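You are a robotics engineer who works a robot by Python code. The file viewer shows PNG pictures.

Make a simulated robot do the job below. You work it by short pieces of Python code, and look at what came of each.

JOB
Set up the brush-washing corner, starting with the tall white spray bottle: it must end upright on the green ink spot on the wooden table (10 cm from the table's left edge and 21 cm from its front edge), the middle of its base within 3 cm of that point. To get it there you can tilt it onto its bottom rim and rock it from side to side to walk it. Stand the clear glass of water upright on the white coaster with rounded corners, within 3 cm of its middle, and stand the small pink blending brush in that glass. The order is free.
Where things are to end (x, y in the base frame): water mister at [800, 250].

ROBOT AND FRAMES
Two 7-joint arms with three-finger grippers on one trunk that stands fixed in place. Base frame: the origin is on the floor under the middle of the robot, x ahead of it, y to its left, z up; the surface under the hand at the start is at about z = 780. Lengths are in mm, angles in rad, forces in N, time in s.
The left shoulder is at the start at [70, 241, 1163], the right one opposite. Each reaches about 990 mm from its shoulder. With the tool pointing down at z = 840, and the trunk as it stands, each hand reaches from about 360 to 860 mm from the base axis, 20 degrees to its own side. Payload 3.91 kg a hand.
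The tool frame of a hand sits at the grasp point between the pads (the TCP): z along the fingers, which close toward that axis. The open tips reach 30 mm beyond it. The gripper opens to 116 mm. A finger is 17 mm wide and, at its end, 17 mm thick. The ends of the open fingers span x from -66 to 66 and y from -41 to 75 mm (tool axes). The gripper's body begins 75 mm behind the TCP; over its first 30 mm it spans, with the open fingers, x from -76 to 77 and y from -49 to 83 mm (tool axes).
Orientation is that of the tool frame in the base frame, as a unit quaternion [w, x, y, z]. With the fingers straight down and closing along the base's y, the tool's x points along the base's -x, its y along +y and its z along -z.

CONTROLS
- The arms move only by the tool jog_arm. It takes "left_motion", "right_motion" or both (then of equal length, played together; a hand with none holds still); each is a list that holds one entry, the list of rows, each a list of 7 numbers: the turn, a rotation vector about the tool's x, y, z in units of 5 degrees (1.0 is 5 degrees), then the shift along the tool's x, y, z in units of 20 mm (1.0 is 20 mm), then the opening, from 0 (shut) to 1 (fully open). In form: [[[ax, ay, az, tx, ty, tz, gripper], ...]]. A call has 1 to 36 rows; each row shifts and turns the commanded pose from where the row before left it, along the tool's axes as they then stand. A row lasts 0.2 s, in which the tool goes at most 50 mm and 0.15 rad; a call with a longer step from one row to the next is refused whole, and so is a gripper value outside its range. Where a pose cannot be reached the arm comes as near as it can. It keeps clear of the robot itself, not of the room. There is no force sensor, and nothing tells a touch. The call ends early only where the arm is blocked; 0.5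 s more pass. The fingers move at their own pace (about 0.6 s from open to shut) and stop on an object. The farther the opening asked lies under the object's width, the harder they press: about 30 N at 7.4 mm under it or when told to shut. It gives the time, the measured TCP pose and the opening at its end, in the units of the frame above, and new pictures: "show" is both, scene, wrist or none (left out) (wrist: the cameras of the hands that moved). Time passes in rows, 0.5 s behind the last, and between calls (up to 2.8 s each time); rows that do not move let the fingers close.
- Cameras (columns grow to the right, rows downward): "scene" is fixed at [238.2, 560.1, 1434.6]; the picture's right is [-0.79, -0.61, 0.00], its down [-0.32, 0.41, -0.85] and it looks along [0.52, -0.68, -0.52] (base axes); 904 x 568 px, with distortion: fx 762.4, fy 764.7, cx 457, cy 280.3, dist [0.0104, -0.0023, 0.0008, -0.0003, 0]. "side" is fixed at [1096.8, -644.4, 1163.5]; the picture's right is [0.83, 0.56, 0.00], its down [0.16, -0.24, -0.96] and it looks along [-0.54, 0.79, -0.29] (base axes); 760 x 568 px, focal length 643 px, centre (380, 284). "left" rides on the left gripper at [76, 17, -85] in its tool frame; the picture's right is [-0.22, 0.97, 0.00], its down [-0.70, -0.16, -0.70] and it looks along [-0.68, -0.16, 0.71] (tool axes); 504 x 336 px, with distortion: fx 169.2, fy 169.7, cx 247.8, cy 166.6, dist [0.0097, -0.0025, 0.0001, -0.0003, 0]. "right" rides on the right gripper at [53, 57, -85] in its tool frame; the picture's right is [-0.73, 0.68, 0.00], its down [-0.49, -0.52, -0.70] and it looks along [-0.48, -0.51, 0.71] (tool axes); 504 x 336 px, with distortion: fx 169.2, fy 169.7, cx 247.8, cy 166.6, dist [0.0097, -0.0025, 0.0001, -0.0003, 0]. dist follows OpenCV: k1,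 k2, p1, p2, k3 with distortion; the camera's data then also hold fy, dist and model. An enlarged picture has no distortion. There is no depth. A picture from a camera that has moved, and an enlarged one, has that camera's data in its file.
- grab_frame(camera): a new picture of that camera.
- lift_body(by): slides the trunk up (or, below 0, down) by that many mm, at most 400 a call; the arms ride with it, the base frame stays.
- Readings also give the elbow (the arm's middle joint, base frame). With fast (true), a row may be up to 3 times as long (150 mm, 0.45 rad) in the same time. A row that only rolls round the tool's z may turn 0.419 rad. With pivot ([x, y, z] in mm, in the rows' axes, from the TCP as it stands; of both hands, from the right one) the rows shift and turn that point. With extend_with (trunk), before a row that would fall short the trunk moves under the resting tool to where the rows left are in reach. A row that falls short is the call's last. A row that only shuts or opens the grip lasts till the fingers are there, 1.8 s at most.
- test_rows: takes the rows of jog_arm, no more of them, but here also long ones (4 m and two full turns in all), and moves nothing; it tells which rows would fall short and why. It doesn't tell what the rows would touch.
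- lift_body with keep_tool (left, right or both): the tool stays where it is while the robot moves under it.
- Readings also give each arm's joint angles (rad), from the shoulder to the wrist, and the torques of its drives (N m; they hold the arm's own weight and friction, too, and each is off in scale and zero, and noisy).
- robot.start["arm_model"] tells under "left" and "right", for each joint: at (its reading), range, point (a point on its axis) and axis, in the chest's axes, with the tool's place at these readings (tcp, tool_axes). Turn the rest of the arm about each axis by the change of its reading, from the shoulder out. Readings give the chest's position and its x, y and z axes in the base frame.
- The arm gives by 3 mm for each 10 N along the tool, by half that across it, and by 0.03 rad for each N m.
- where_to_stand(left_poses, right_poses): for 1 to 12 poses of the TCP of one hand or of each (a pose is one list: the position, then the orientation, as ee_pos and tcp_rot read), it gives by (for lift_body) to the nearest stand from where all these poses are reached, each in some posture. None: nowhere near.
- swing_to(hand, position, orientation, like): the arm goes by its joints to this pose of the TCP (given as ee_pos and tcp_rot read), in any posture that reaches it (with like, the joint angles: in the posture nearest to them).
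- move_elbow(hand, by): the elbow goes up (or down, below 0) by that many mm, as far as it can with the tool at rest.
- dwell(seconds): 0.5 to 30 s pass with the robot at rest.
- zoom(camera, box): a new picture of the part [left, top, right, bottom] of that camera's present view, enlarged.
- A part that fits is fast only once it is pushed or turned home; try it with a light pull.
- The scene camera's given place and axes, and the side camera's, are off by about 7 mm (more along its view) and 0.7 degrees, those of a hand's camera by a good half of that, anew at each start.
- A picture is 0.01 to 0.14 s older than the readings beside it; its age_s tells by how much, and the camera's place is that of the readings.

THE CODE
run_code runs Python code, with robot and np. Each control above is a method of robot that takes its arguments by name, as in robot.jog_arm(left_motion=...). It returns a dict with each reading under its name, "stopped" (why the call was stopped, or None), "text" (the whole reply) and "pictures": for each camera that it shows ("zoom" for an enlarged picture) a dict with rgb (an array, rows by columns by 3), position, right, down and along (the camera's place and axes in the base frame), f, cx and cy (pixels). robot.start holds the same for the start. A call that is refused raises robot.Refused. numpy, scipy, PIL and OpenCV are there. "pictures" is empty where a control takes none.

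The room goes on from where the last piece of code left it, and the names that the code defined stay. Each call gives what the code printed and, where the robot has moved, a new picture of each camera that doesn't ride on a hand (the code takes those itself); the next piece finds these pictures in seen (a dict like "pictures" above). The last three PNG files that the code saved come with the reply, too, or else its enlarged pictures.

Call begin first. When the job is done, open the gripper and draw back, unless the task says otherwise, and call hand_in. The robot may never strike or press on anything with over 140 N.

Request:
begin()

```text
The code runs in /workdir/runs/start0.
t: 0.0
left_ee_pos: [620.7, 225.1, 1190.2]
left_tcp_rot: [-0.001, -0.001, 1.0, 0.0]
left_gripper_width: 116.1
left_joint angles: [2.765, 0.106, 0.15, 1.491, 0.29, -1.536, 0.595]
left_joint torques: [20.7, 0.05, 1.56, -8.46, 0.13, -0.34, -0.43]
left_elbow: [237.3, 276.7, 1494.0]
right_ee_pos: [628.1, -252.1, 1180.5]
right_tcp_rot: [-0.002, 0.0, 1.0, 0.0]
right_gripper_width: 115.7
right_joint angles: [2.751, 0.051, 0.028, 1.48, 0.379, -1.508, 0.463]
right_joint torques: [30.95, -0.85, 0.97, -9.84, -0.01, -0.13, -0.11]
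right_elbow: [241.6, -257.8, 1490.8]
trunk travel left (down, up): [-700.0, 140.0]
chest position: [5.0, -0.9, 1162.4]
chest axes: [[1.0, -0.0002, -0.004], [0.0002, 1.0, 0.0], [0.004, 0.0, 1.0]]
at 0 s; pictures: scene, side
```

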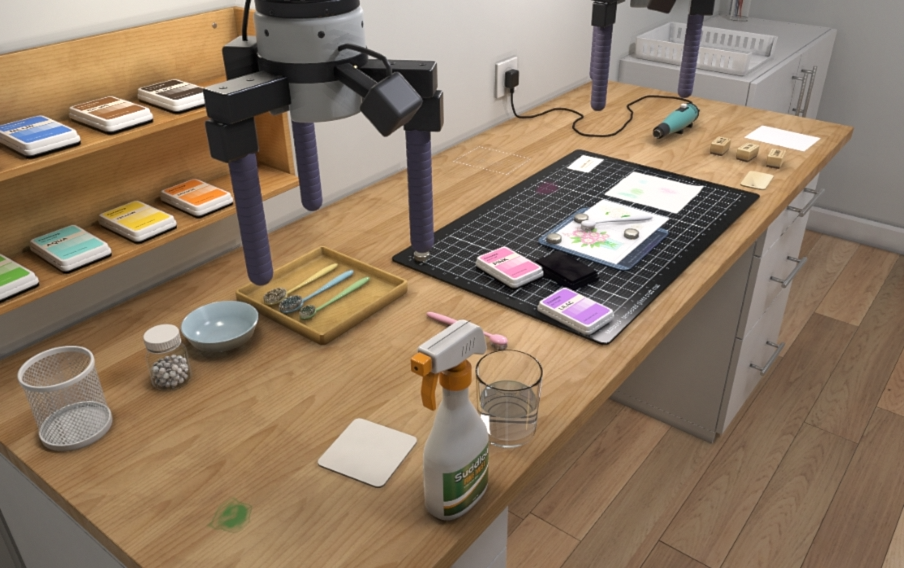

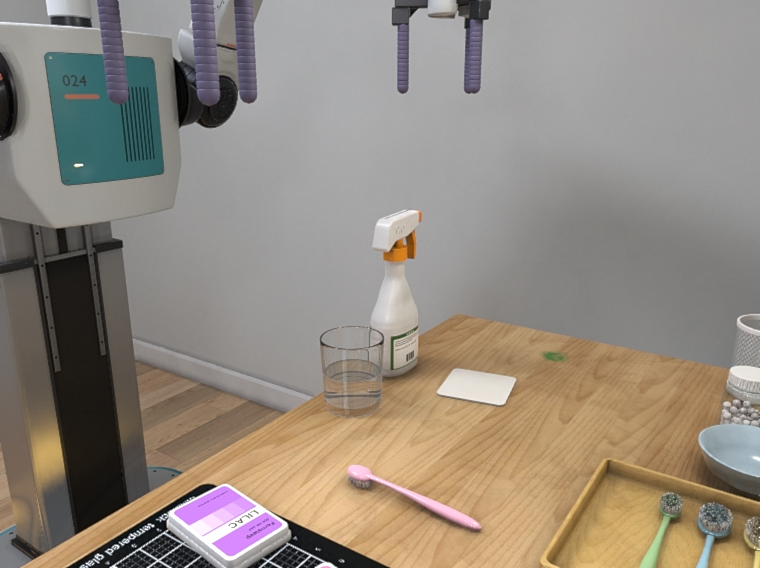

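```python
import json
print(robot.start.keys())
print(json.dumps(robot.start['arm_model']))
from PIL import Image
def save(p,name,scale=1):
    im=Image.fromarray(np.asarray(p['rgb']).astype(np.uint8))
    if scale!=1: im=im.resize((int(im.width*scale),int(im.height*scale)),Image.LANCZOS)
    im.save(name)
for k,p in robot.start['pictures'].items():
    print(k,{a:b for a,b in p.items() if a!='rgb'})
r=robot.grab_frame(camera='left')
print(r['text'])
L0=r['pictures']['left']
print({a:b for a,b in L0.items() if a!='rgb'})
save(L0,'l.png',2)
r=robot.grab_frame(camera='right')
R0=r['pictures']['right']
save(R0,'r.png',2)
```

```text
dict_keys(['stopped', 'text', 't', 'left_ee_pos', 'left_tcp_rot', 'left_gripper_width', 'left_joint angles', 'left_joint torques', 'left_elbow', 'right_ee_pos', 'right_tcp_rot', 'right_gripper_width', 'right_joint angles', 'right_joint torques', 'right_elbow', 'trunk travel left (down, up)', 'chest position', 'chest axes', 'pictures', 'arm_model'])
{"left": {"at": [2.76478, 0.10699, 0.14957, 1.49016, 0.28972, -1.53589, 0.59498], "range": [[-1.15192, 2.96706], [-0.40143, 2.56563], [-2.56563, 2.56563], [0.03491, 2.51327], [-2.86234, 2.86234], [-2.86234, 2.86234], [-3.00197, 3.00197]], "point": [[65.4, 165.1, 0.6], [65.4, 241.0, 0.6], [105.6, 252.9, 103.5], [229.6, 275.7, 332.1], [357.8, 262.2, 329.4], [610.4, 225.3, 257.9], [610.8, 225.3, 202.9]], "axis": [[0.0, -1.0, 0.0], [-0.9313, 0.0, 0.3643], [-0.3622, -0.1067, -0.926], [0.1004, 0.9832, -0.1526], [-0.9528, 0.1392, 0.2697], [-0.4891, -0.717, 0.4967], [-0.0069, -0.0001, 1.0]], "slides": [false, false, false, false, false, false, false], "tcp": [611.9, 225.3, 32.9], "tool_axes": [[-1.0, 0.0003, -0.0069], [0.0003, 1.0, 0.0001], [0.0069, 0.0001, -1.0]]}, "right": {"at": [2.75081, 0.05009, 0.02723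, 1.48021, 0.37961, -1.50796, 0.46286], "range": [[-1.15192, 2.96706], [-0.40143, 2.56563], [-2.56563, 2.56563], [0.03491, 2.51327], [-2.86234, 2.86234], [-2.86234, 2.86234], [-3.00197, 3.00197]], "point": [[65.4, -165.1, 0.6], [65.4, -241.0, 0.6], [107.2, -246.5, 103.3], [234.9, -258.6, 330.8], [363.7, -257.5, 325.6], [617.4, -251.5, 248.6], [617.8, -251.6, 193.6]], "axis": [[0.0, -1.0, 0.0], [0.9262, 0.0, -0.3772], [0.3767, -0.0501, 0.925], [-0.0063, 0.9984, 0.0567], [0.9566, 0.0226, -0.2905], [0.3901, -0.7749, -0.4974], [0.007, -0.0001, -1.0]], "slides": [false, false, false, false, false, false, false], "tcp": [618.9, -251.6, 23.6], "tool_axes": [[-1.0, 0.0, -0.007], [0.0, 1.0, -0.0001], [0.007, -0.0001, -1.0]]}}
scene {'position': array([ 238.2,  560.1, 1434.6]), 'right': array([-0.7913, -0.6114,  0.    ]), 'down': array([-0.319 ,  0.4129, -0.8531]), 'along': array([ 0.5216, -0.6751, -0.5218]), 'f': 762.4, 'cx': 457.0, 'cy': 280.3, 'fy': 764.7, 'dist': array([ 0.0104, -0.0023,  0.0008, -0.0003,  0.    ]), 'model': 'radial', 'age_s': 0.086}
right {'position': array([ 575.6, -195.1, 1267. ]), 'right': array([ 0.7315,  0.6818, -0.003 ]), 'down': array([ 0.4884, -0.5209,  0.7002]), 'along': array([ 0.4758, -0.5137, -0.7139]), 'f': 169.2, 'cx': 247.8, 'cy': 166.6, 'fy': 169.7, 'dist': array([ 0.0097, -0.0025,  0.0001, -0.0003,  0.    ]), 'model': 'radial', 'age_s': 0.088}
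left {'position': array([ 545.9,  241.2, 1275.4]), 'right': array([ 0.2244,  0.9745, -0.0029]), 'down': array([ 0.6968, -0.1584,  0.6996]), 'along': array([ 0.6813, -0.1591, -0.7145]), 'f': 169.2, 'cx': 247.8, 'cy': 166.6, 'fy': 169.7, 'dist': array([ 0.0097, -0.0025,  0.0001, -0.0003,  0.    ]), 'model': 'radial', 'age_s': 0.085}
side {'position': array([1096.8, -644.4, 1163.5]), 'right': array([0.8266, 0.5628, 0.    ]), 'down': array([ 0.1612, -0.2368, -0.9581]), 'along': array([-0.5392,  0.792 , -0.2865]), 'f': 643.3, 'cx': 380.0, 'cy': 284.0, 'age_s': 0.071}
taken
{'position': array([ 545.9,  241.2, 1275.4]), 'right': array([ 0.2244,  0.9745, -0.0029]), 'down': array([ 0.6968, -0.1584,  0.6996]), 'along': array([ 0.6813, -0.1591, -0.7145]), 'f': 169.2, 'cx': 247.8, 'cy': 166.6, 'fy': 169.7, 'dist': array([ 0.0097, -0.0025,  0.0001, -0.0003,  0.    ]), 'model': 'radial', 'age_s': 0.085}
at 0 s; pictures: l.png, r.png
```

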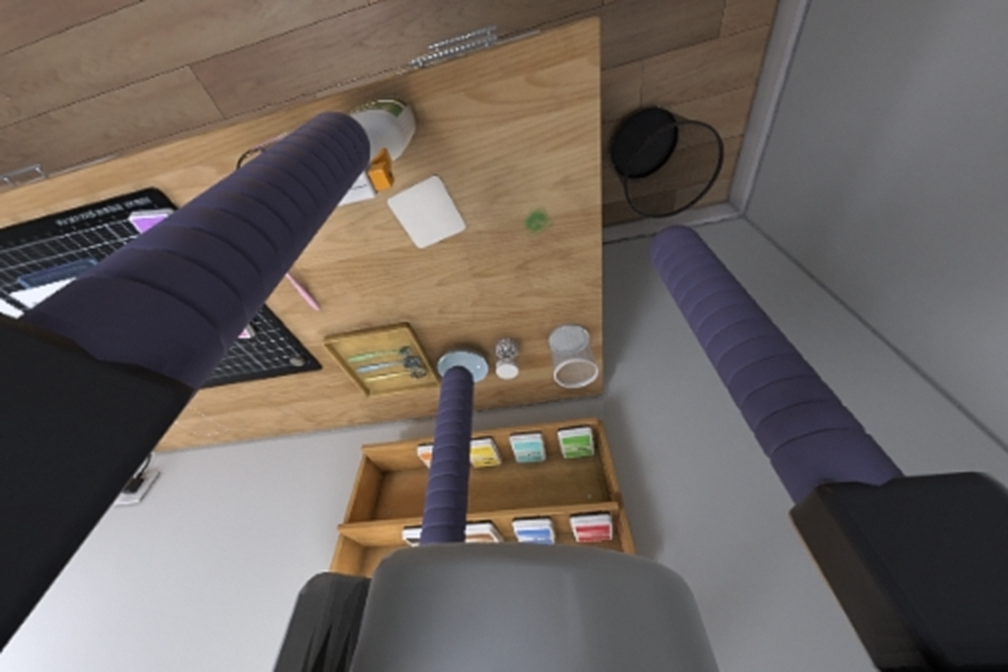

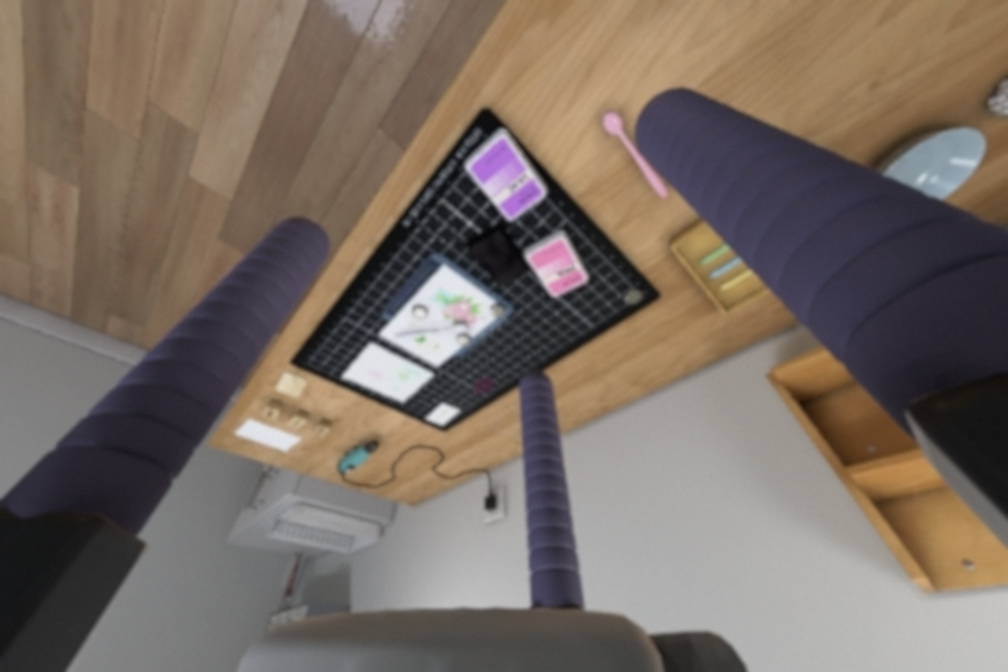

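```python
Z={}
r=robot.zoom(camera='scene',box=[300,290,600,540]); Z['s1']=r['pictures']['zoom']; print({a:b for a,b in Z['s1'].items() if a!='rgb'},Z['s1']['rgb'].shape)
save(Z['s1'],'z1.png')
r=robot.zoom(camera='side',box=[290,195,590,425]); Z['d1']=r['pictures']['zoom']; print({a:b for a,b in Z['d1'].items() if a!='rgb'},Z['d1']['rgb'].shape)
save(Z['d1'],'z2.png')
r=robot.zoom(camera='side',box=[320,430,520,560]); Z['d2']=r['pictures']['zoom']; print({a:b for a,b in Z['d2'].items() if a!='rgb'},Z['d2']['rgb'].shape)
save(Z['d2'],'z3.png')
```

```text
{'position': array([ 238.2,  560.1, 1434.6]), 'right': array([-0.7913, -0.6114,  0.    ]), 'down': array([-0.319 ,  0.4129, -0.8531]), 'along': array([ 0.5216, -0.6751, -0.5218]), 'f': 1748.6, 'cx': 467.9, 'cy': -22.2, 'age_s': 0.086} (571, 904, 3)
{'position': array([1096.8, -644.4, 1163.5]), 'right': array([0.8266, 0.5628, 0.    ]), 'down': array([ 0.1612, -0.2368, -0.9581]), 'along': array([-0.5392,  0.792 , -0.2865]), 'f': 1588.6, 'cx': 231.8, 'cy': 219.8, 'age_s': 0.071} (568, 760, 3)
{'position': array([1096.8, -644.4, 1163.5]), 'right': array([0.8266, 0.5628, 0.    ]), 'down': array([ 0.1612, -0.2368, -0.9581]), 'along': array([-0.5392,  0.792 , -0.2865]), 'f': 2444.4, 'cx': 228.0, 'cy': -511.2, 'age_s': 0.071} (568, 760, 3)
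at 0 s; pictures: z1.png, z2.png, z3.png
```

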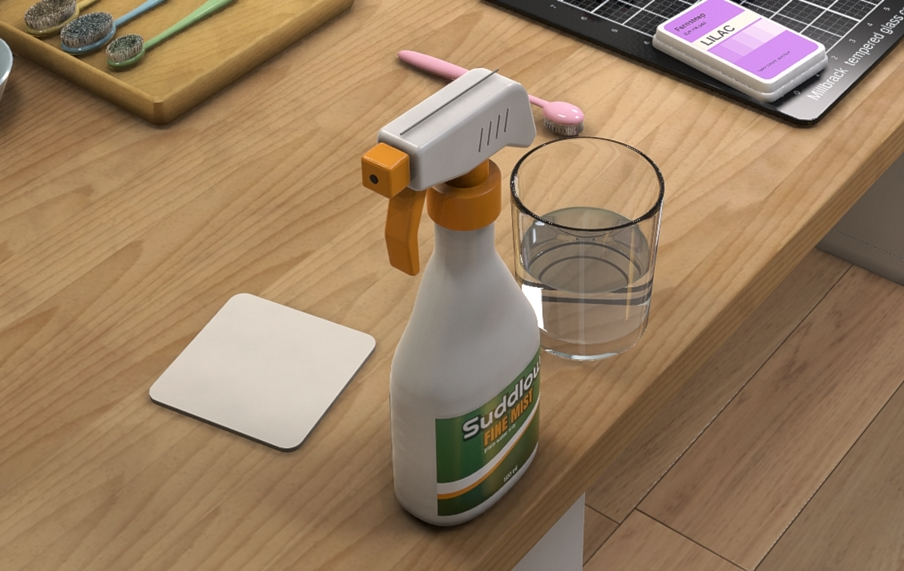

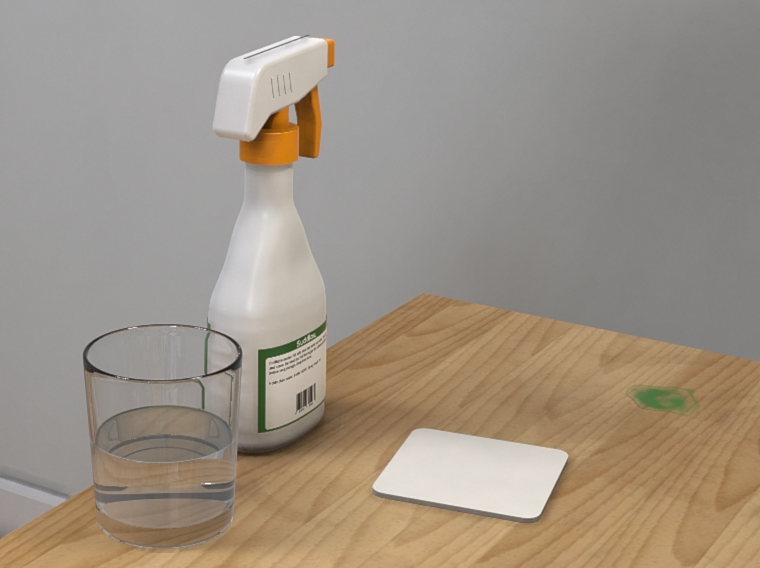

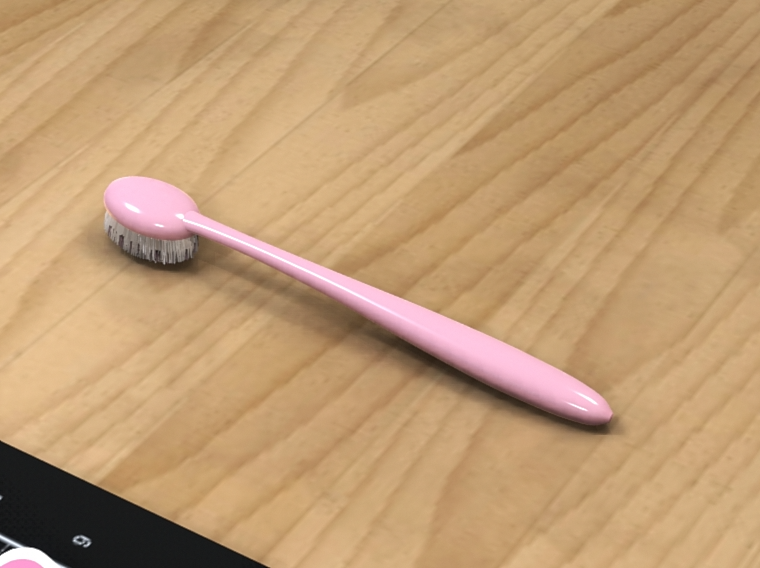

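```python
import cv2
from scipy.spatial.transform import Rotation as Rot
def ray(p,u,v):
    f=p['f']; fy=p.get('fy',f)
    if 'dist' in p and p['dist'] is not None:
        K=np.array([[f,0,p['cx']],[0,fy,p['cy']],[0,0,1.]])
        x,y=cv2.undistortPoints(np.array([[[u,v]]],float),K,np.array(p['dist'],float))[0,0]
    else:
        x,y=(u-p['cx'])/f,(v-p['cy'])/fy
    d=np.array(p['right'])*x+np.array(p['down'])*y+np.array(p['along'])
    return np.array(p['position'],float),d/np.linalg.norm(d)
def onz(p,u,v,z=780):
    o,d=ray(p,u,v); return o+d*(z-o[2])/d[2]
def tri(*obs):
    A=np.zeros((3,3));b=np.zeros(3);rs=[]
    for p,u,v in obs:
        o,d=ray(p,u,v);M=np.eye(3)-np.outer(d,d);A+=M;b+=M@o;rs.append((o,M))
    X=np.linalg.solve(A,b)
    return X,[round(float(np.linalg.norm(M@(X-o))),1) for o,M in rs]
def proj(p,X):
    X=np.atleast_2d(np.array(X,float))-np.array(p['position'])
    c=np.stack([X@np.array(p['right']),X@np.array(p['down']),X@np.array(p['along'])],1)
    x=c[:,0]/c[:,2];y=c[:,1]/c[:,2]
    if 'dist' in p and p['dist'] is not None:
        k1,k2,p1,p2,k3=p['dist'];r2=x*x+y*y;rad=1+k1*r2+k2*r2**2+k3*r2**3
        x,y=x*rad+2*p1*x*y+p2*(r2+2*x*x),y*rad+p1*(r2+2*y*y)+2*p2*x*y
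    return np.stack([p['cx']+p['f']*x,p['cy']+p.get('fy',p['f'])*y],1)
np.set_printoptions(precision=1,suppress=True)
S0=robot.start['pictures']['scene'];D0=robot.start['pictures']['side']
print('spot',tri((S0,232,515),(D0,553,356),(L0,537/2,220/2)), onz(S0,232,515),onz(D0,553,356),onz(L0,537/2,220/2))
print('coaster c',tri((Z['s1'],264,369),(Z['d1'],471,473),(L0,427/2,212/2)))
print('brush tip',tri((Z['s1'],398,55),(Z['d2'],612,414),(L0,319/2,309/2),(R0,665/2,196/2)))
print('brush head',tri((Z['s1'],563,112),(Z['d2'],150,203),(R0,612/2,123/2)))
print('glass rim c',tri((Z['s1'],587,183),(Z['d1'],162,352)))
print('collar',tri((Z['s1'],464,200),(Z['d1'],269,145)))
print('top front',tri((Z['s1'],400,134),(Z['d1'],310,35)))
print('top back',tri((Z['s1'],498,70),(Z['d1'],244,58)))
print('corner',tri((D0,460,314),(L0,599/2,16/2)), onz(D0,460,314), onz(L0,599/2,16/2))
for u,v in [(0,445),(135,567),(452,567),(853,126),(600,400)]: print(onz(S0,u,v))
```

```text
spot (array([798.9, 249.6, 774.7]), [5.6, 7.3, 1.9]) [787.5 251.7 780. ] [805.7 248.6 780. ] [795.  247.9 780. ]
coaster c (array([748.1,  87.7, 775.3]), [7.1, 8.9, 2.3])
brush tip (array([ 883.3, -181. ,  779.5]), [11.4, 8.6, 4.3, 6.9])
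brush head (array([ 748. , -180.1,  788.5]), [10.9, 6.0, 5.2])
glass rim c (array([636.1, -44.2, 867.8]), [7.5, 7.5])
collar (array([618.4,  82.6, 946.7]), [7.3, 7.3])
top front (array([ 622.3,  119.8, 1003.7]), [6.8, 6.8])
top back (array([ 619.9,   55.7, 1001. ]), [6.8, 6.8])
corner (array([589.1, 348.8, 774.6]), [6.5, 6.5]) [600.2 341.  780. ] [583.1 344.3 780. ]
[1098.1  353.9  780. ]
[811.1 354.5 780. ]
[555.4 157.9 780. ]
[  567.1 -1451.6   780. ]
[ 561.3 -164.4  780. ]
at 0 s; pictures: none, as the robot has not moved
```

```python
def q2R(q): return Rot.from_quat([q[1],q[2],q[3],q[0]]).as_matrix()
def R2q(R):
    q=Rot.from_matrix(R).as_quat(); return [float(q[3]),float(q[0]),float(q[1]),float(q[2])]
def Rz(a): return Rot.from_euler('z',a,degrees=True).as_matrix()
def Rax(ax,a):
    ax=np.array(ax,float); return Rot.from_rotvec(ax/np.linalg.norm(ax)*np.radians(a)).as_matrix()
RD=np.diag([-1.,1,-1])
ST={'last':robot.start}
GR={'left':1.0,'right':1.0}
def meas(h,r=None):
    r=r or ST['last']; return np.array(r[h+'_ee_pos'],float),q2R(r[h+'_tcp_rot'])
CMD={h:meas(h) for h in ('left','right')}
def rows_from(p,R,poses):
    rows=[]
    for (p2,R2,g) in poses:
        rv=Rot.from_matrix(R.T@R2).as_rotvec(degrees=True)/5
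        t=R.T@(p2-p)/20
        rows.append([float(x) for x in (*rv,*t,g)]); p,R=p2,R2
    return rows
def interp(p,R,p2,R2,g,v=30,w=6,ease=True,g0=None):
    rv=Rot.from_matrix(R.T@R2).as_rotvec()
    n=max(np.linalg.norm(p2-p)/v,np.degrees(np.linalg.norm(rv))/w)
    n=max(1,int(np.ceil(n*(1.5 if ease else 1))))
    out=[]
    for i in range(1,n+1):
        s=i/n
        if ease: s=s*s*(3-2*s)
        out.append((p+(p2-p)*s,R@Rot.from_rotvec(rv*s).as_matrix(),g if g0 is None else g0+(g-g0)*i/n))
    return out
def report(h):
    r=ST['last'];p,R=meas(h);pc,Rc=CMD[h]
    print(h,'t',r['t'],'pos',p,'err',p-pc,'rot err',Rot.from_matrix(R@Rc.T).as_rotvec(degrees=True),'w',r[h+'_gripper_width'],'stopped',r['stopped'])
def play(h,poses,quiet=False,**kw):
    for i in range(0,len(poses),36):
        ch=poses[i:i+36]
        rows=rows_from(*CMD[h],ch)
        r=robot.jog_arm(**{h+'_motion':[rows]},**kw)
        ST['last']=r; CMD[h]=(ch[-1][0].copy(),ch[-1][1].copy()); GR[h]=ch[-1][2]
        if r['stopped']:
            print('STOPPED',r['text']); CMD[h]=meas(h); raise RuntimeError('stopped')
    if not quiet: report(h)
    return r
def goto(h,p,R=None,g=None,v=30,w=6,**kw):
    if R is None: R=CMD[h][1]
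    if g is None: g=GR[h]
    return play(h,interp(*CMD[h],np.array(p,float),R,g,v,w),**kw)
def grip(h,g,n=1,**kw):
    return play(h,[(CMD[h][0],CMD[h][1],g)]*n,**kw)
def test(h,*targets):
    poses=[];p,R=CMD[h]
    for p2,R2 in targets:
        poses.append((np.array(p2,float),R2,GR[h]))
    r=robot.test_rows(**{h+'_motion':[rows_from(p,R,poses)]}); print(r['text']); return r
VIEWS=[]
def snap(cam,name=None,scale=2):
    p=robot.grab_frame(camera=cam)['pictures'][cam]
    p=dict(p); p['cam']=cam
    if cam in('left','right'): p['tcp']=meas(cam)
    if name: save(p,name,scale)
    return p
def zoom(cam,box,name=None):
    p=dict(robot.zoom(camera=cam,box=[int(b) for b in box])['pictures']['zoom']); p['cam']=cam
    if cam in('left','right'): p['tcp']=meas(cam)
    if name: save(p,name)
    return p
test('left',([620,225,1100],RD),([620,85,1100],RD@Rz(0)),([620,85,1000],Rz(90)@RD),([800,250,1000],Rz(90)@RD))
test('left',([620,85,1000],Rz(-90)@RD),([800,250,1000],Rz(-90)@RD))
L0['cam']='left';L0['tcp']=meas('left');R0['cam']='right';R0['tcp']=meas('right')
VIEWS.append(L0)
r=goto('left',[620,225,1080],RD)
print(r['text'])
VIEWS.append(snap('left','l1.png'))
```

```text
every row is in reach
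every row is in reach
left t 2.4 pos [ 620.3  226.  1083.2] err [0.3 1.  3.2] rot err [-0.   0.1  0.1] w 116.1 stopped None
t: 2.4
left_ee_pos: [620.3, 226.0, 1083.2]
left_tcp_rot: [-0.001, -0.001, 1.0, 0.0]
left_gripper_width: 116.1
left_joint angles: [2.674, 0.101, 0.127, 1.644, 0.168, -1.227, 0.492]
left_joint torques: [22.32, 0.53, 1.64, -8.28, 0.16, -0.47, -0.35]
left_elbow: [264.4, 273.8, 1476.3]
right_ee_pos: [628.0, -251.9, 1180.6]
right_tcp_rot: [-0.002, 0.0, 1.0, 0.0]
right_gripper_width: 115.7
right_joint angles: [2.751, 0.051, 0.028, 1.48, 0.38, -1.51, 0.464]
right_joint torques: [30.34, -1.3, 0.79, -10.01, -0.03, -0.13, -0.12]
right_elbow: [241.6, -257.8, 1490.8]
left joints allow a turn about the tool's z of: [5.061, -1.92]
trunk travel left (down, up): [-700.0, 140.0]
chest position: [5.1, -0.9, 1162.4]
chest axes: [[1.0, 0.0, -0.004], [0.0, 1.0, 0.0], [0.004, 0.0, 1.0]]
at 2 s; pictures: scene, side, l1.png
```

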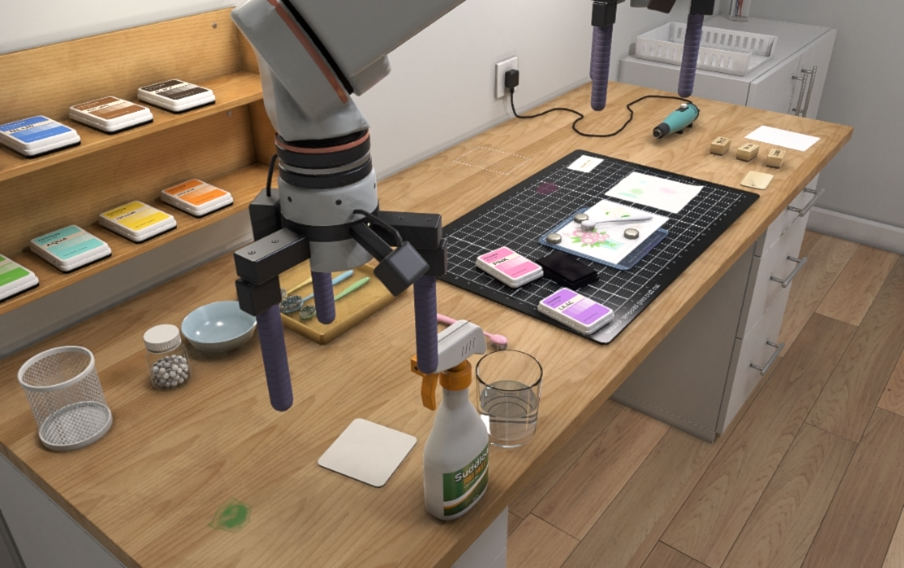

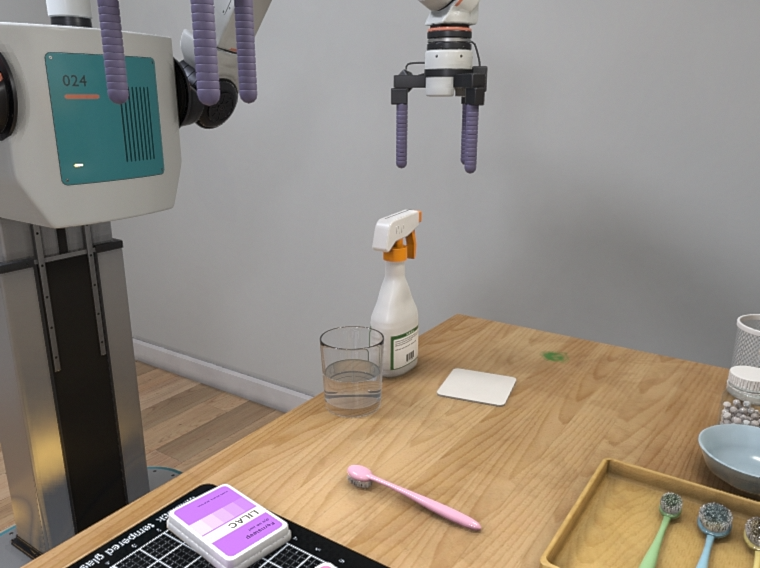

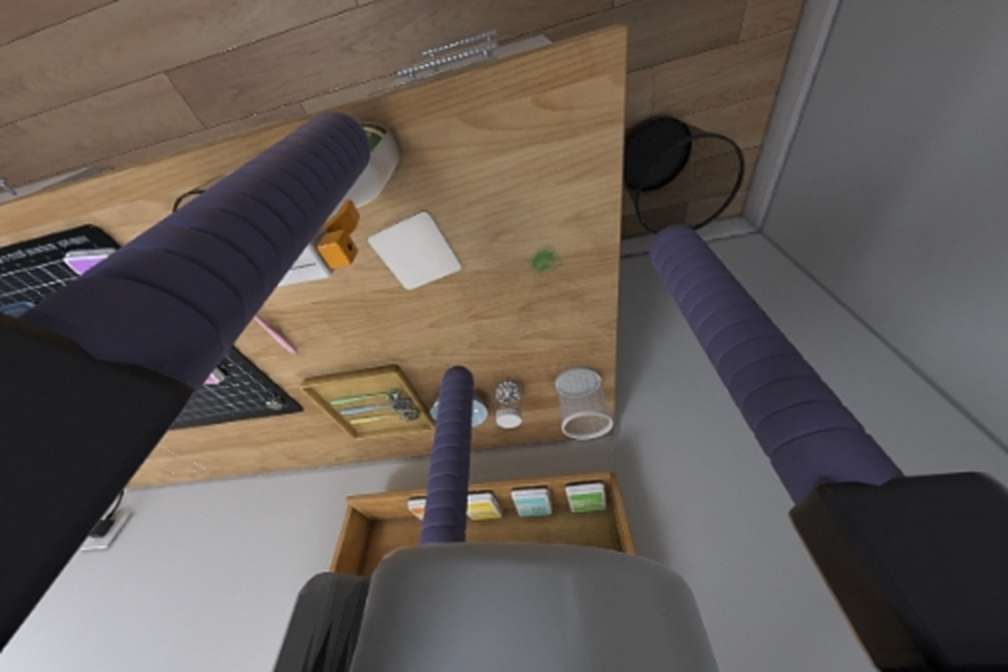

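```python
r=goto('left',[700,170,1090],Rz(-45)@RD)
VIEWS.append(snap('left','l2.png'))
r=goto('left',[630,85,1090],Rz(-90)@RD)
VIEWS.append(snap('left','l3.png'))
r=goto('left',[740,220,1090],Rz(-90)@RD)
VIEWS.append(snap('left','l4.png'))
print(r['text'])
```

```text
left t 5.3 pos [ 699.4  169.3 1089.7] err [-0.6 -0.7 -0.3] rot err [-0.2 -0.3 -0.3] w 116.1 stopped None
left t 8.0 pos [ 630.6   84.6 1090.6] err [ 0.6 -0.4  0.6] rot err [ 0.2 -0.  -0.3] w 116.1 stopped None
left t 10.3 pos [ 742.   220.8 1090.9] err [2.  0.8 0.9] rot err [ 0.1  0.1 -0.3] w 116.1 stopped None
t: 10.3
left_ee_pos: [742.0, 220.8, 1090.9]
left_tcp_rot: [-0.001, 0.709, 0.705, 0.0]
left_gripper_width: 116.1
left_joint angles: [2.272, 0.281, 0.548, 1.089, -0.115, -1.623, -0.761]
left_joint torques: [29.88, 0.15, 6.48, -7.9, 0.06, -0.32, -0.3]
left_elbow: [360.8, 325.9, 1376.7]
right_ee_pos: [627.9, -251.8, 1180.7]
right_tcp_rot: [-0.002, 0.0, 1.0, 0.0]
right_gripper_width: 115.7
right_joint angles: [2.752, 0.051, 0.028, 1.484, 0.379, -1.506, 0.463]
right_joint torques: [30.26, -1.15, 1.0, -10.15, -0.01, -0.21, -0.09]
right_elbow: [240.7, -259.0, 1491.4]
left joints allow a turn about the tool's z of: [3.142, -4.189]
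trunk travel left (down, up): [-700.0, 140.0]
chest position: [4.9, -0.6, 1164.1]
chest axes: [[1.0, 0.0, -0.0045], [0.0, 1.0, -0.0001], [0.0045, 0.0001, 1.0]]
at 10 s; pictures: scene, side, l2.png, l3.png, l4.png
```

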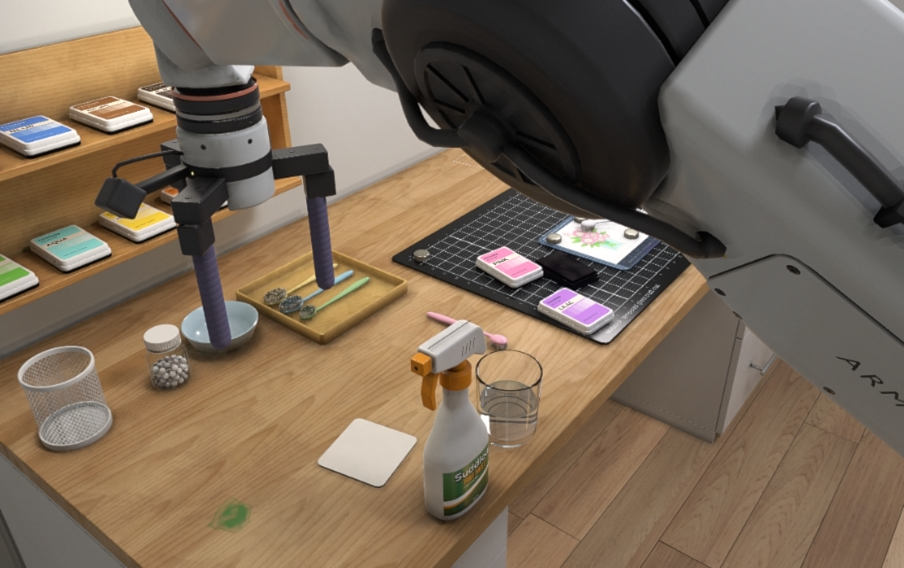

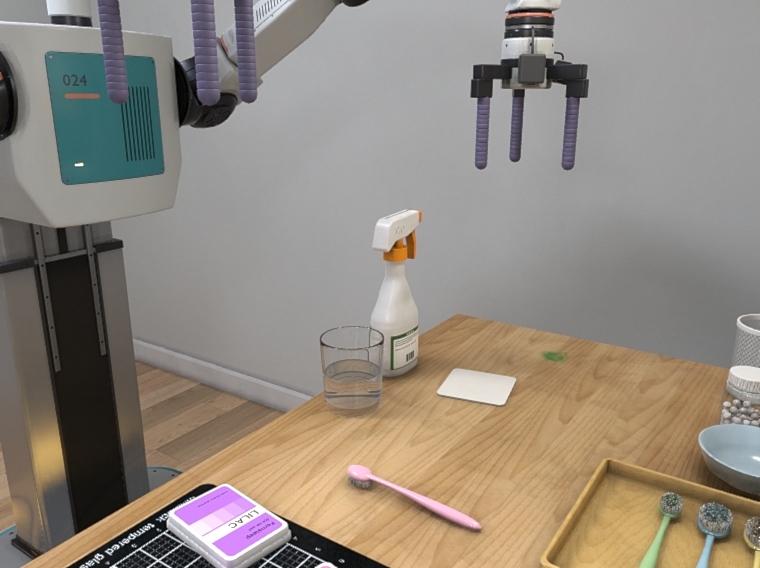

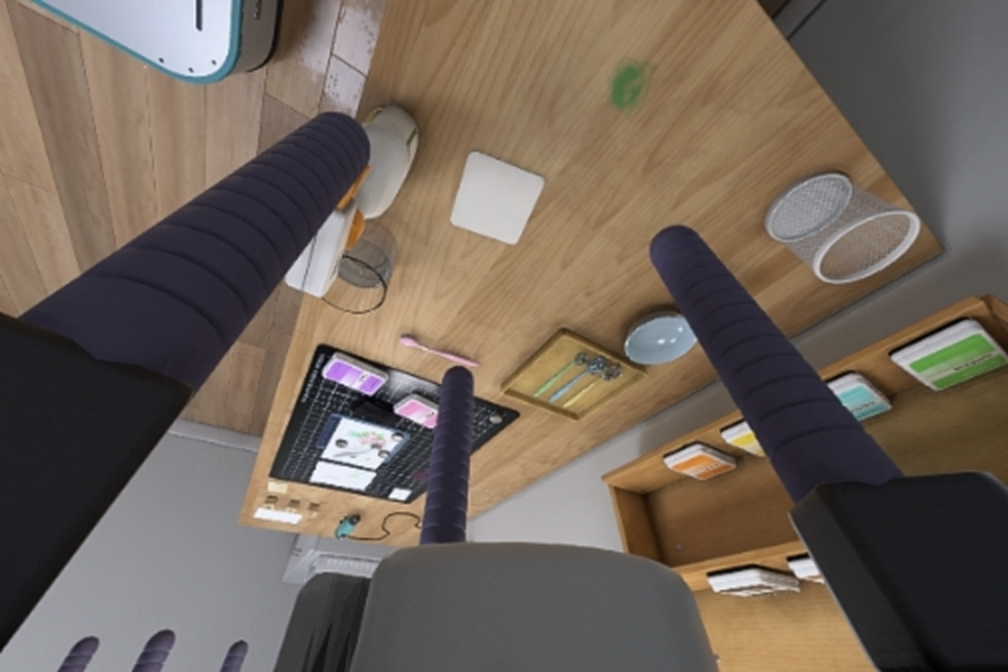

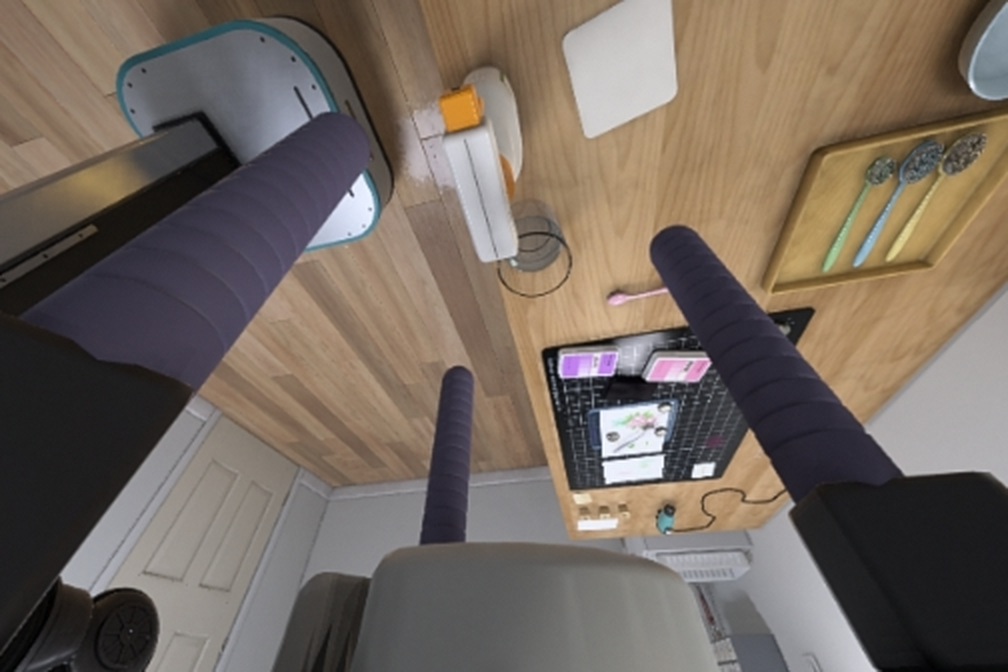

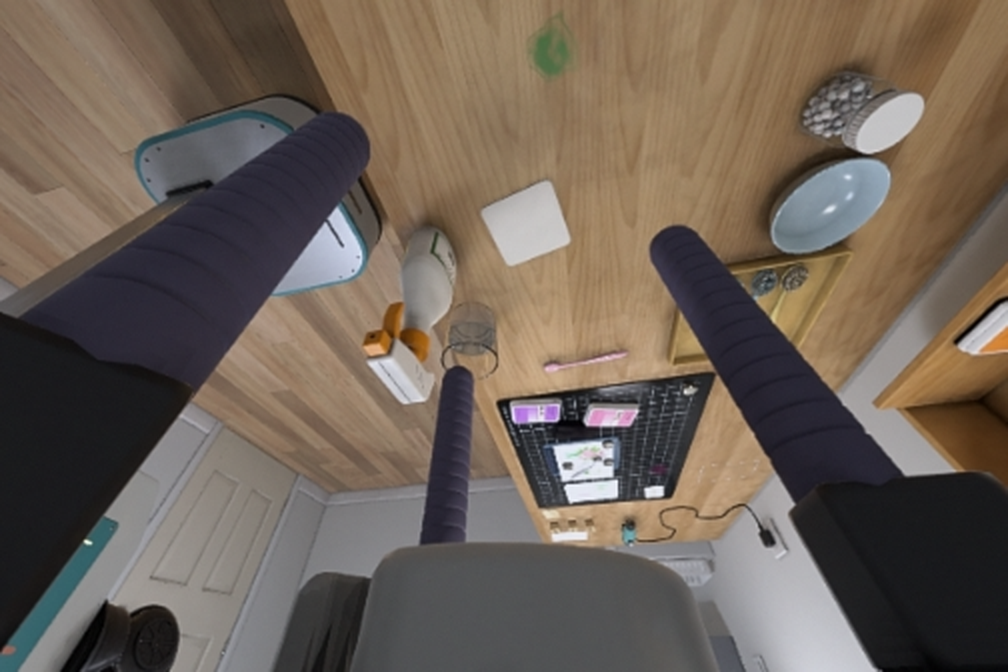

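```python
from scipy import ndimage as ndi
def sample(img,pts):
    pts=np.array(pts)
    return np.stack([ndi.map_coordinates(img[...,c].astype(float),[pts[...,1],pts[...,0]],order=1,mode='nearest') for c in range(3)],-1)
def coaster_corners(p,seed):
    img=np.asarray(p['rgb']).astype(float)
    s=4 if img.shape[1]<600 else 1
    im=cv2.resize(img,None,fx=s,fy=s,interpolation=cv2.INTER_CUBIC)
    u,v=int(seed[0]*s),int(seed[1]*s)
    b=im[...,2]; c0=b[v,u]
    # wood blue level
    ring=np.median(b[max(0,v-45*4):v+45*4,max(0,u-45*4):u+45*4])
    m=b>(c0+min(ring,c0-50))/2
    lab,n=ndi.label(ndi.binary_opening(m,iterations=2)); m=lab==lab[v,u]
    cs,_=cv2.findContours(m.astype(np.uint8),cv2.RETR_EXTERNAL,cv2.CHAIN_APPROX_NONE); c=max(cs,key=len)
    ap=cv2.approxPolyN(c,4)[0].astype(float) if hasattr(cv2,'approxPolyN') else cv2.approxPolyDP(c,0.04*cv2.arcLength(c,True),True)[:,0].astype(float)
    c=c[:,0].astype(float); lines=[]
    for i in range(4):
        a,bb=ap[i],ap[(i+1)%4]; L=np.linalg.norm(bb-a); d=(bb-a)/L; nn=np.array([-d[1],d[0]])
        t=(c-a)@d/L; e=(c-a)@nn; sel=(t>.2)&(t<.8)&(abs(e)<0.1*L)
        P=c[sel]; mu=P.mean(0); dd=np.linalg.svd(P-mu)[2][0]; lines.append((mu,dd))
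    out=[]
    for i in range(4):
        (m1,d1),(m2,d2)=lines[i-1],lines[i]
        t=np.linalg.solve(np.c_[d1,-d2],m2-m1); out.append(((m1+t[0]*d1)+.5)/s-.5)
    out=np.array(out); W=np.array([onz(p,*o,782) for o in out]); ce=W.mean(0)
    order=np.argsort(np.arctan2(W[:,1]-ce[1],W[:,0]-ce[0]))
    return out[order],W[order]
Z['s1']['cam']='scene';Z['d1']['cam']='side';Z['d2']['cam']='side';S0['cam']='scene';D0['cam']='side'
OBS=[] # (pic, name, u, v)
for p in [VIEWS[0],VIEWS[1],VIEWS[2],VIEWS[4],Z['s1'],Z['d1']]:
    seed=proj(p,[748,88,780])[0]
    c,W=coaster_corners(p,seed); print(p['cam'],W[:,:2].ravel())
    for i in range(4): OBS.append((p,'c%d'%i,*c[i]))
def tip_model(h_pose,w):
    p,R=h_pose; r=w/2+8.5
    return [p+R@np.array([r*np.cos(a),r*np.sin(a),21.5]) for a in np.radians([90,210,330])]
T=tip_model(meas('left'),116.1)
for cam,P in (('scene',S0),('side',D0)):
    uv=proj(P,T); c=uv.mean(0); hw=90 if cam=='scene' else 65
    z=zoom(cam,[c[0]-hw,c[1]-hw*.7,c[0]+hw,c[1]+hw*.7]); Z['t'+cam]=z
    im=np.asarray(z['rgb']).copy()
    for X in T:
        u,v=proj(z,X)[0]; rr=z['f']*8.5/((X-z['position'])@z['along'])
        cv2.circle(im,(int(u),int(v)),int(rr),(255,0,0),1); print(cam,u,v,rr)
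    Image.fromarray(im).save('t_%s.png'%cam)
```

```text
left [711.9  32.9 799.7  50.9 781.3 137.9 695.9 119.5]
left [715.2  34.7 802.3  52.8 784.4 139.7 698.4 121.7]
left [712.9  36.2 800.5  54.3 783.1 140.4 697.  122.7]
left [713.2  40.  801.4  58.  783.5 144.  697.6 126.2]
scene [701.7  37.  789.   55.8 771.3 143.3 684.2 124.7]
side [722.5  35.  810.9  53.9 792.5 141.  704.9 121.8]
scene 250.56029352002224 172.3719966786851 41.07557611365275
scene 789.9102907880108 212.43092989474286 41.87780940764273
scene 317.7933246444484 472.69571001889744 47.065756647116885
side 650.3451333814039 302.09060268508154 36.85194644968857
side 146.38134592196496 297.552936422837 36.48244279746566
side 346.86972930441306 257.25531155845533 33.05355236159352
at 10 s; pictures: t_scene.png, t_side.png
```

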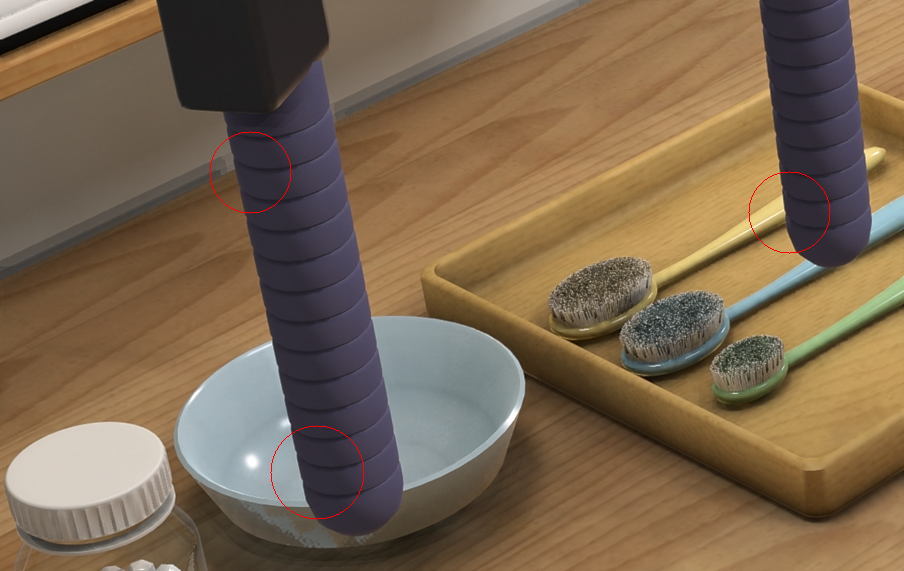

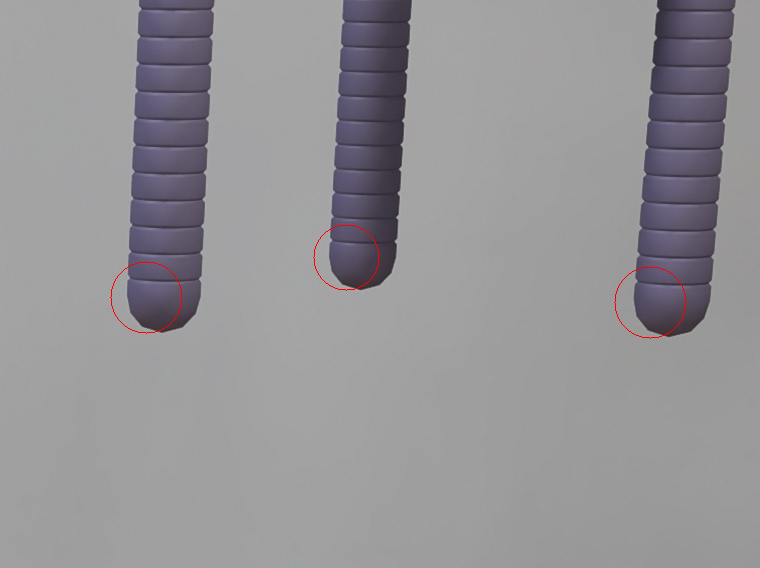

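```python
from scipy.optimize import least_squares
KN=[] # known pts (pic, X, u, v)
KN+=[(Z['tscene'],T[1],829,224),(Z['tscene'],T[2],353,486),(Z['tside'],T[0],672,299),(Z['tside'],T[1],164,296),(Z['tside'],T[2],362,256)]
h2=lambda u,v:((u+.5)/2-.5,(v+.5)/2-.5)
Tl=tip_model(L0['tcp'],116.1);Tr=tip_model(R0['tcp'],115.7)
print(proj(S0,Tl),proj(S0,Tr),proj(D0,Tl),proj(D0,Tr),proj(L0,Tl)*2)
z=zoom('scene',[570,60,720,130],'a.png');Z['rs']=z
z=zoom('side',[90,40,280,130],'b.png');Z['rd']=z
Tr=tip_model(meas('right'),115.7)
print(proj(Z['rs'],Tr),proj(Z['rd'],Tr))
z=zoom('left',[130,30,370,220],'c.png');Z['lf']=z
print(proj(z,T))
```

```text
[[253.7 271.6]
 [304.7 199.1]
 [413.4 240.5]] [[589.3 103. ]
 [588.1  73.4]
 [675.2  90.6]] [[465.9  88.2]
 [470.6  87.8]
 [399.9  87.9]] [[245.2  96.6]
 [205.2  97.9]
 [116.9  96.7]] [[684.3 245.6]
 [460.7 382.6]
 [339.1 138.2]]
[[116.4 332.9]
 [109.1 154.8]
 [634.5 258.4]] [[621.  329.4]
 [461.4 334.7]
 [108.2 329.9]]
[[411.  161.6]
 [216.9 280.7]
 [112.2  68.7]]
at 10 s; pictures: a.png, b.png, c.png
```

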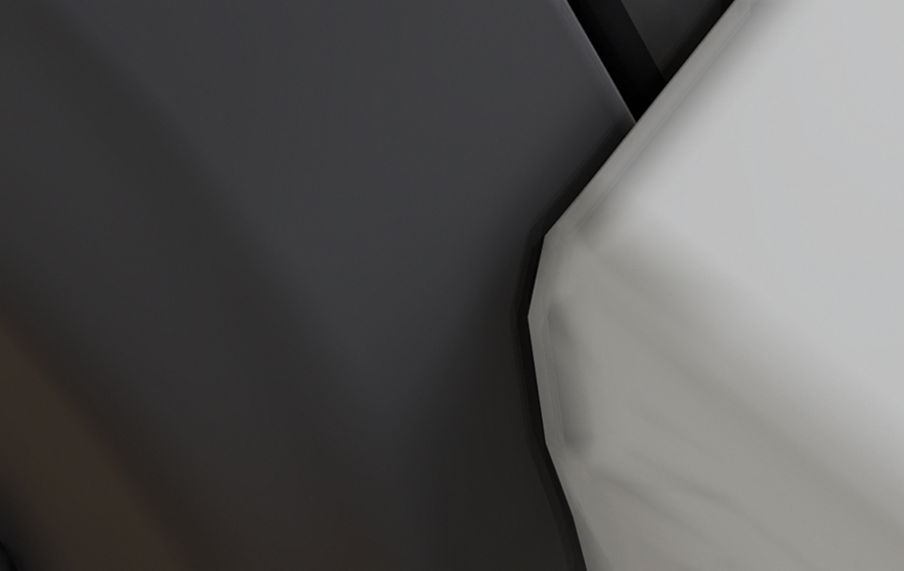

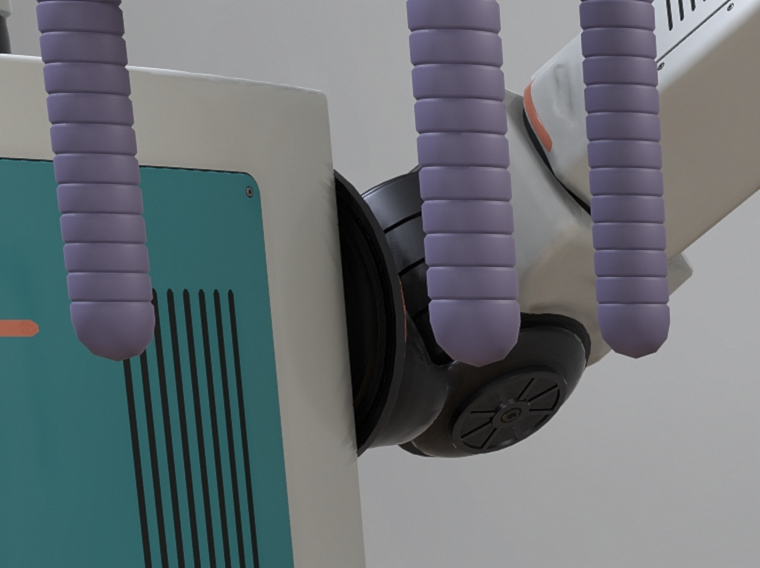

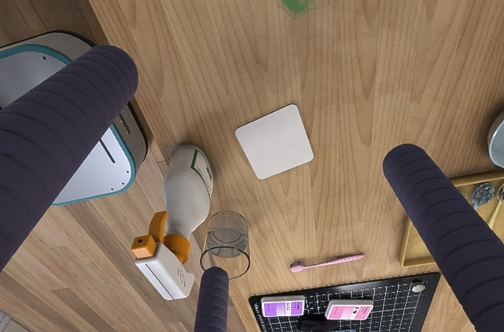

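```python
KN+=[(Z['rd'],Tr[0],634,323),(Z['rd'],Tr[1],475,320),(Z['rd'],Tr[2],113,318)]
Tr0=tip_model(R0['tcp'],115.7)
KN+=[(S0,Tl[0],260,272),(S0,Tl[1],312,200.5),(S0,Tl[2],421,243),(S0,Tr0[0],598,102.5),(S0,Tr0[2],686,89.5)]
KN+=[(Z['lf'],T[0],406,167),(Z['lf'],T[1],214,280),(Z['lf'],T[2],108,75)]
OBS+=[(Z['s1'],'btip',398,55),(Z['d2'],'btip',612,414),(VIEWS[0],'btip',*h2(319,309)),(VIEWS[1],'btip',*h2(296,352)),(Z['lf'],'btip',365,255.5),
 (Z['s1'],'bhead',563,112),(Z['d2'],'bhead',150,203),(VIEWS[2],'bhead',*h2(408,341)),(VIEWS[3],'bhead',*h2(617,299)),(Z['lf'],'bhead',297,269),
 (S0,'spot',232,515),(Z['d1'],'spot',660,398),(VIEWS[0],'spot',*h2(537,220)),(VIEWS[1],'spot',*h2(544,261)),(VIEWS[2],'spot',*h2(628,86)),(VIEWS[4],'spot',*h2(551,50)),
 (Z['s1'],'noz',374,179),(VIEWS[1],'noz',*h2(350,249)),(Z['lf'],'noz',140,245),
 (Z['s1'],'tf',400,134),(Z['d1'],'tf',310,35),(VIEWS[3],'tf',*h2(465,137)),
 (Z['s1'],'tb',498,70),(Z['d1'],'tb',244,58),(VIEWS[3],'tb',*h2(497,259)),
 (Z['d1'],'corner',424,293),(VIEWS[0],'corner',*h2(599,16)),(VIEWS[1],'corner',*h2(627,26))]
CAL={c:np.zeros(6) for c in('scene','side','left','right')}
def fix(p,cal=None):
    c=(cal or CAL)[p['cam']]; B=np.c_[p['right'],p['down'],p['along']]
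    U,_,Vt=np.linalg.svd(B);B=U@Vt
    q=dict(p); q['position']=np.array(p['position'])+B@c[:3]; B=B@Rot.from_rotvec(c[3:],degrees=True).as_matrix()
    q['right'],q['down'],q['along']=B.T; return q
def BA():
    names=sorted({o[1] for o in OBS}); X0=[tri(*[(o[0],o[2],o[3]) for o in OBS if o[1]==n])[0] for n in names]
    cams=['scene','side','left']
    def res(x,show=False):
        cal={c:x[6*i:6*i+6] for i,c in enumerate(cams)}; X=x[18:].reshape(-1,3); out=[]
        for p,n,u,v in OBS:
            P=X[names.index(n)];d=(P-p['position'])@p['along']; e=(proj(fix(p,cal),P)[0]-[u,v])*d/p['f']
            out+=list(e/(1.5 if p['cam']=='left' else 0.8))
            if show: print(p['cam'],n,e,end='; ')
        for p,P,u,v in KN:
            d=(P-p['position'])@p['along']; e=(proj(fix(p,cal),P)[0]-[u,v])*d/p['f']; out+=list(e/1.0)
            if show: print(p['cam'],'K',e,end='; ')
        for c in cams:
            s=(4,.4) if c=='left' else (7,.7); out+=list(cal[c][:3]/s[0])+list(cal[c][3:]/s[1])
        return np.array(out)
    s=least_squares(res,np.r_[np.zeros(18),np.ravel(X0)],loss='soft_l1'); res(s.x,True); print()
    for i,c in enumerate(cams): CAL[c]=s.x[6*i:6*i+6]; print(c,np.round(CAL[c],2).tolist())
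    PT={n:s.x[18+3*i:21+3*i] for i,n in enumerate(names)}
    for n in names: print(n,PT[n])
    return PT
PT=BA()
```

```text
left c0 [0.9 0.9]; left c1 [1.1 0.5]; left c2 [1.2 1. ]; left c3 [ 1.  -0.1]; left c0 [-1.4 -0.9]; left c1 [-0.9 -0.5]; left c2 [-0.8 -0.6]; left c3 [-1.3 -1. ]; left c0 [ 0.3 -0.1]; left c1 [ 0.5 -0.1]; left c2 [ 0.8 -0.8]; left c3 [-0.4 -0.8]; left c0 [0.6 0.2]; left c1 [0.3 0.4]; left c2 [ 0.3 -0. ]; left c3 [-0.6  0.4]; scene c0 [0.1 0.2]; scene c1 [-0.  0.]; scene c2 [ 0.2 -0.2]; scene c3 [-0.2 -0.5]; side c0 [-0.  -0.1]; side c1 [-0.2  0. ]; side c2 [-0.3  0.1]; side c3 [0.3 0.3]; scene btip [-0.2 -0.3]; side btip [-0.4  0.1]; left btip [1.6 1.7]; left btip [-0.8  0.3]; left btip [-1.8 -3.3]; scene bhead [ 0.3 -0.1]; side bhead [ 0.2 -0. ]; left bhead [-0.4  1.7]; left bhead [ 0.1 -0.5]; left bhead [-0.3 -1.8]; scene spot [0.5 0.8]; side spot [ 0.6 -0.4]; left spot [0.6 2.9]; left spot [-1.5 -0.8]; left spot [ 0.5 -0.5]; left spot [0.1 1.4]; scene noz [-0.3 -0.4]; left noz [-1.9 -1.1]; left noz [-0.  -2.2]; scene tf [-0.6  0. ]; side tf [-0.2  0.1]; left tf [-0.4  0.8]; scene tb [-0.1 -0.4]; side tb [-0.1  0.2]; left tb [-0.8 -0.4]; side corner [-0.3  0. ]; left corner [2.6 1.7]; left corner [-0.7 -0.6]; scene K [-0.8  0.2]; scene K [-0.8  0.6]; side K [-0.1  0. ]; side K [ 0.1 -0.3]; side K [0.3 0. ]; side K [-0.3 -0.7]; side K [0.  0.2]; side K [0.7 0.2]; scene K [0.4 0.7]; scene K [ 0.  -0.2]; scene K [ 1.2 -1.5]; scene K [1.1 0.7]; scene K [-0.2  0.8]; left K [ 0.2 -0.2]; left K [0.2 1.5]; left K [0.2 0. ]; 
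scene [-2.34, 3.91, 9.93, 0.48, -0.52, 0.3]
side [-5.25, 3.15, 5.92, 0.23, 0.11, 0.04]
left [0.49, -3.08, -0.83, -0.6, 0.38, 0.03]
bhead [ 751.6 -181.3  791.4]
btip [ 886.  -179.9  781.4]
c0 [716.8  36.4 781.4]
c1 [805.   54.7 781.3]
c2 [786.7 141.9 781.4]
c3 [699.7 123.4 781.3]
corner [587.1 349.2 777.6]
noz [625.3 136.9 992.6]
spot [801.  251.  779.6]
tb [ 624.6   54.3 1001.7]
tf [ 625.4  120.2 1004.9]
at 10 s; pictures: none, as the robot has not moved
```

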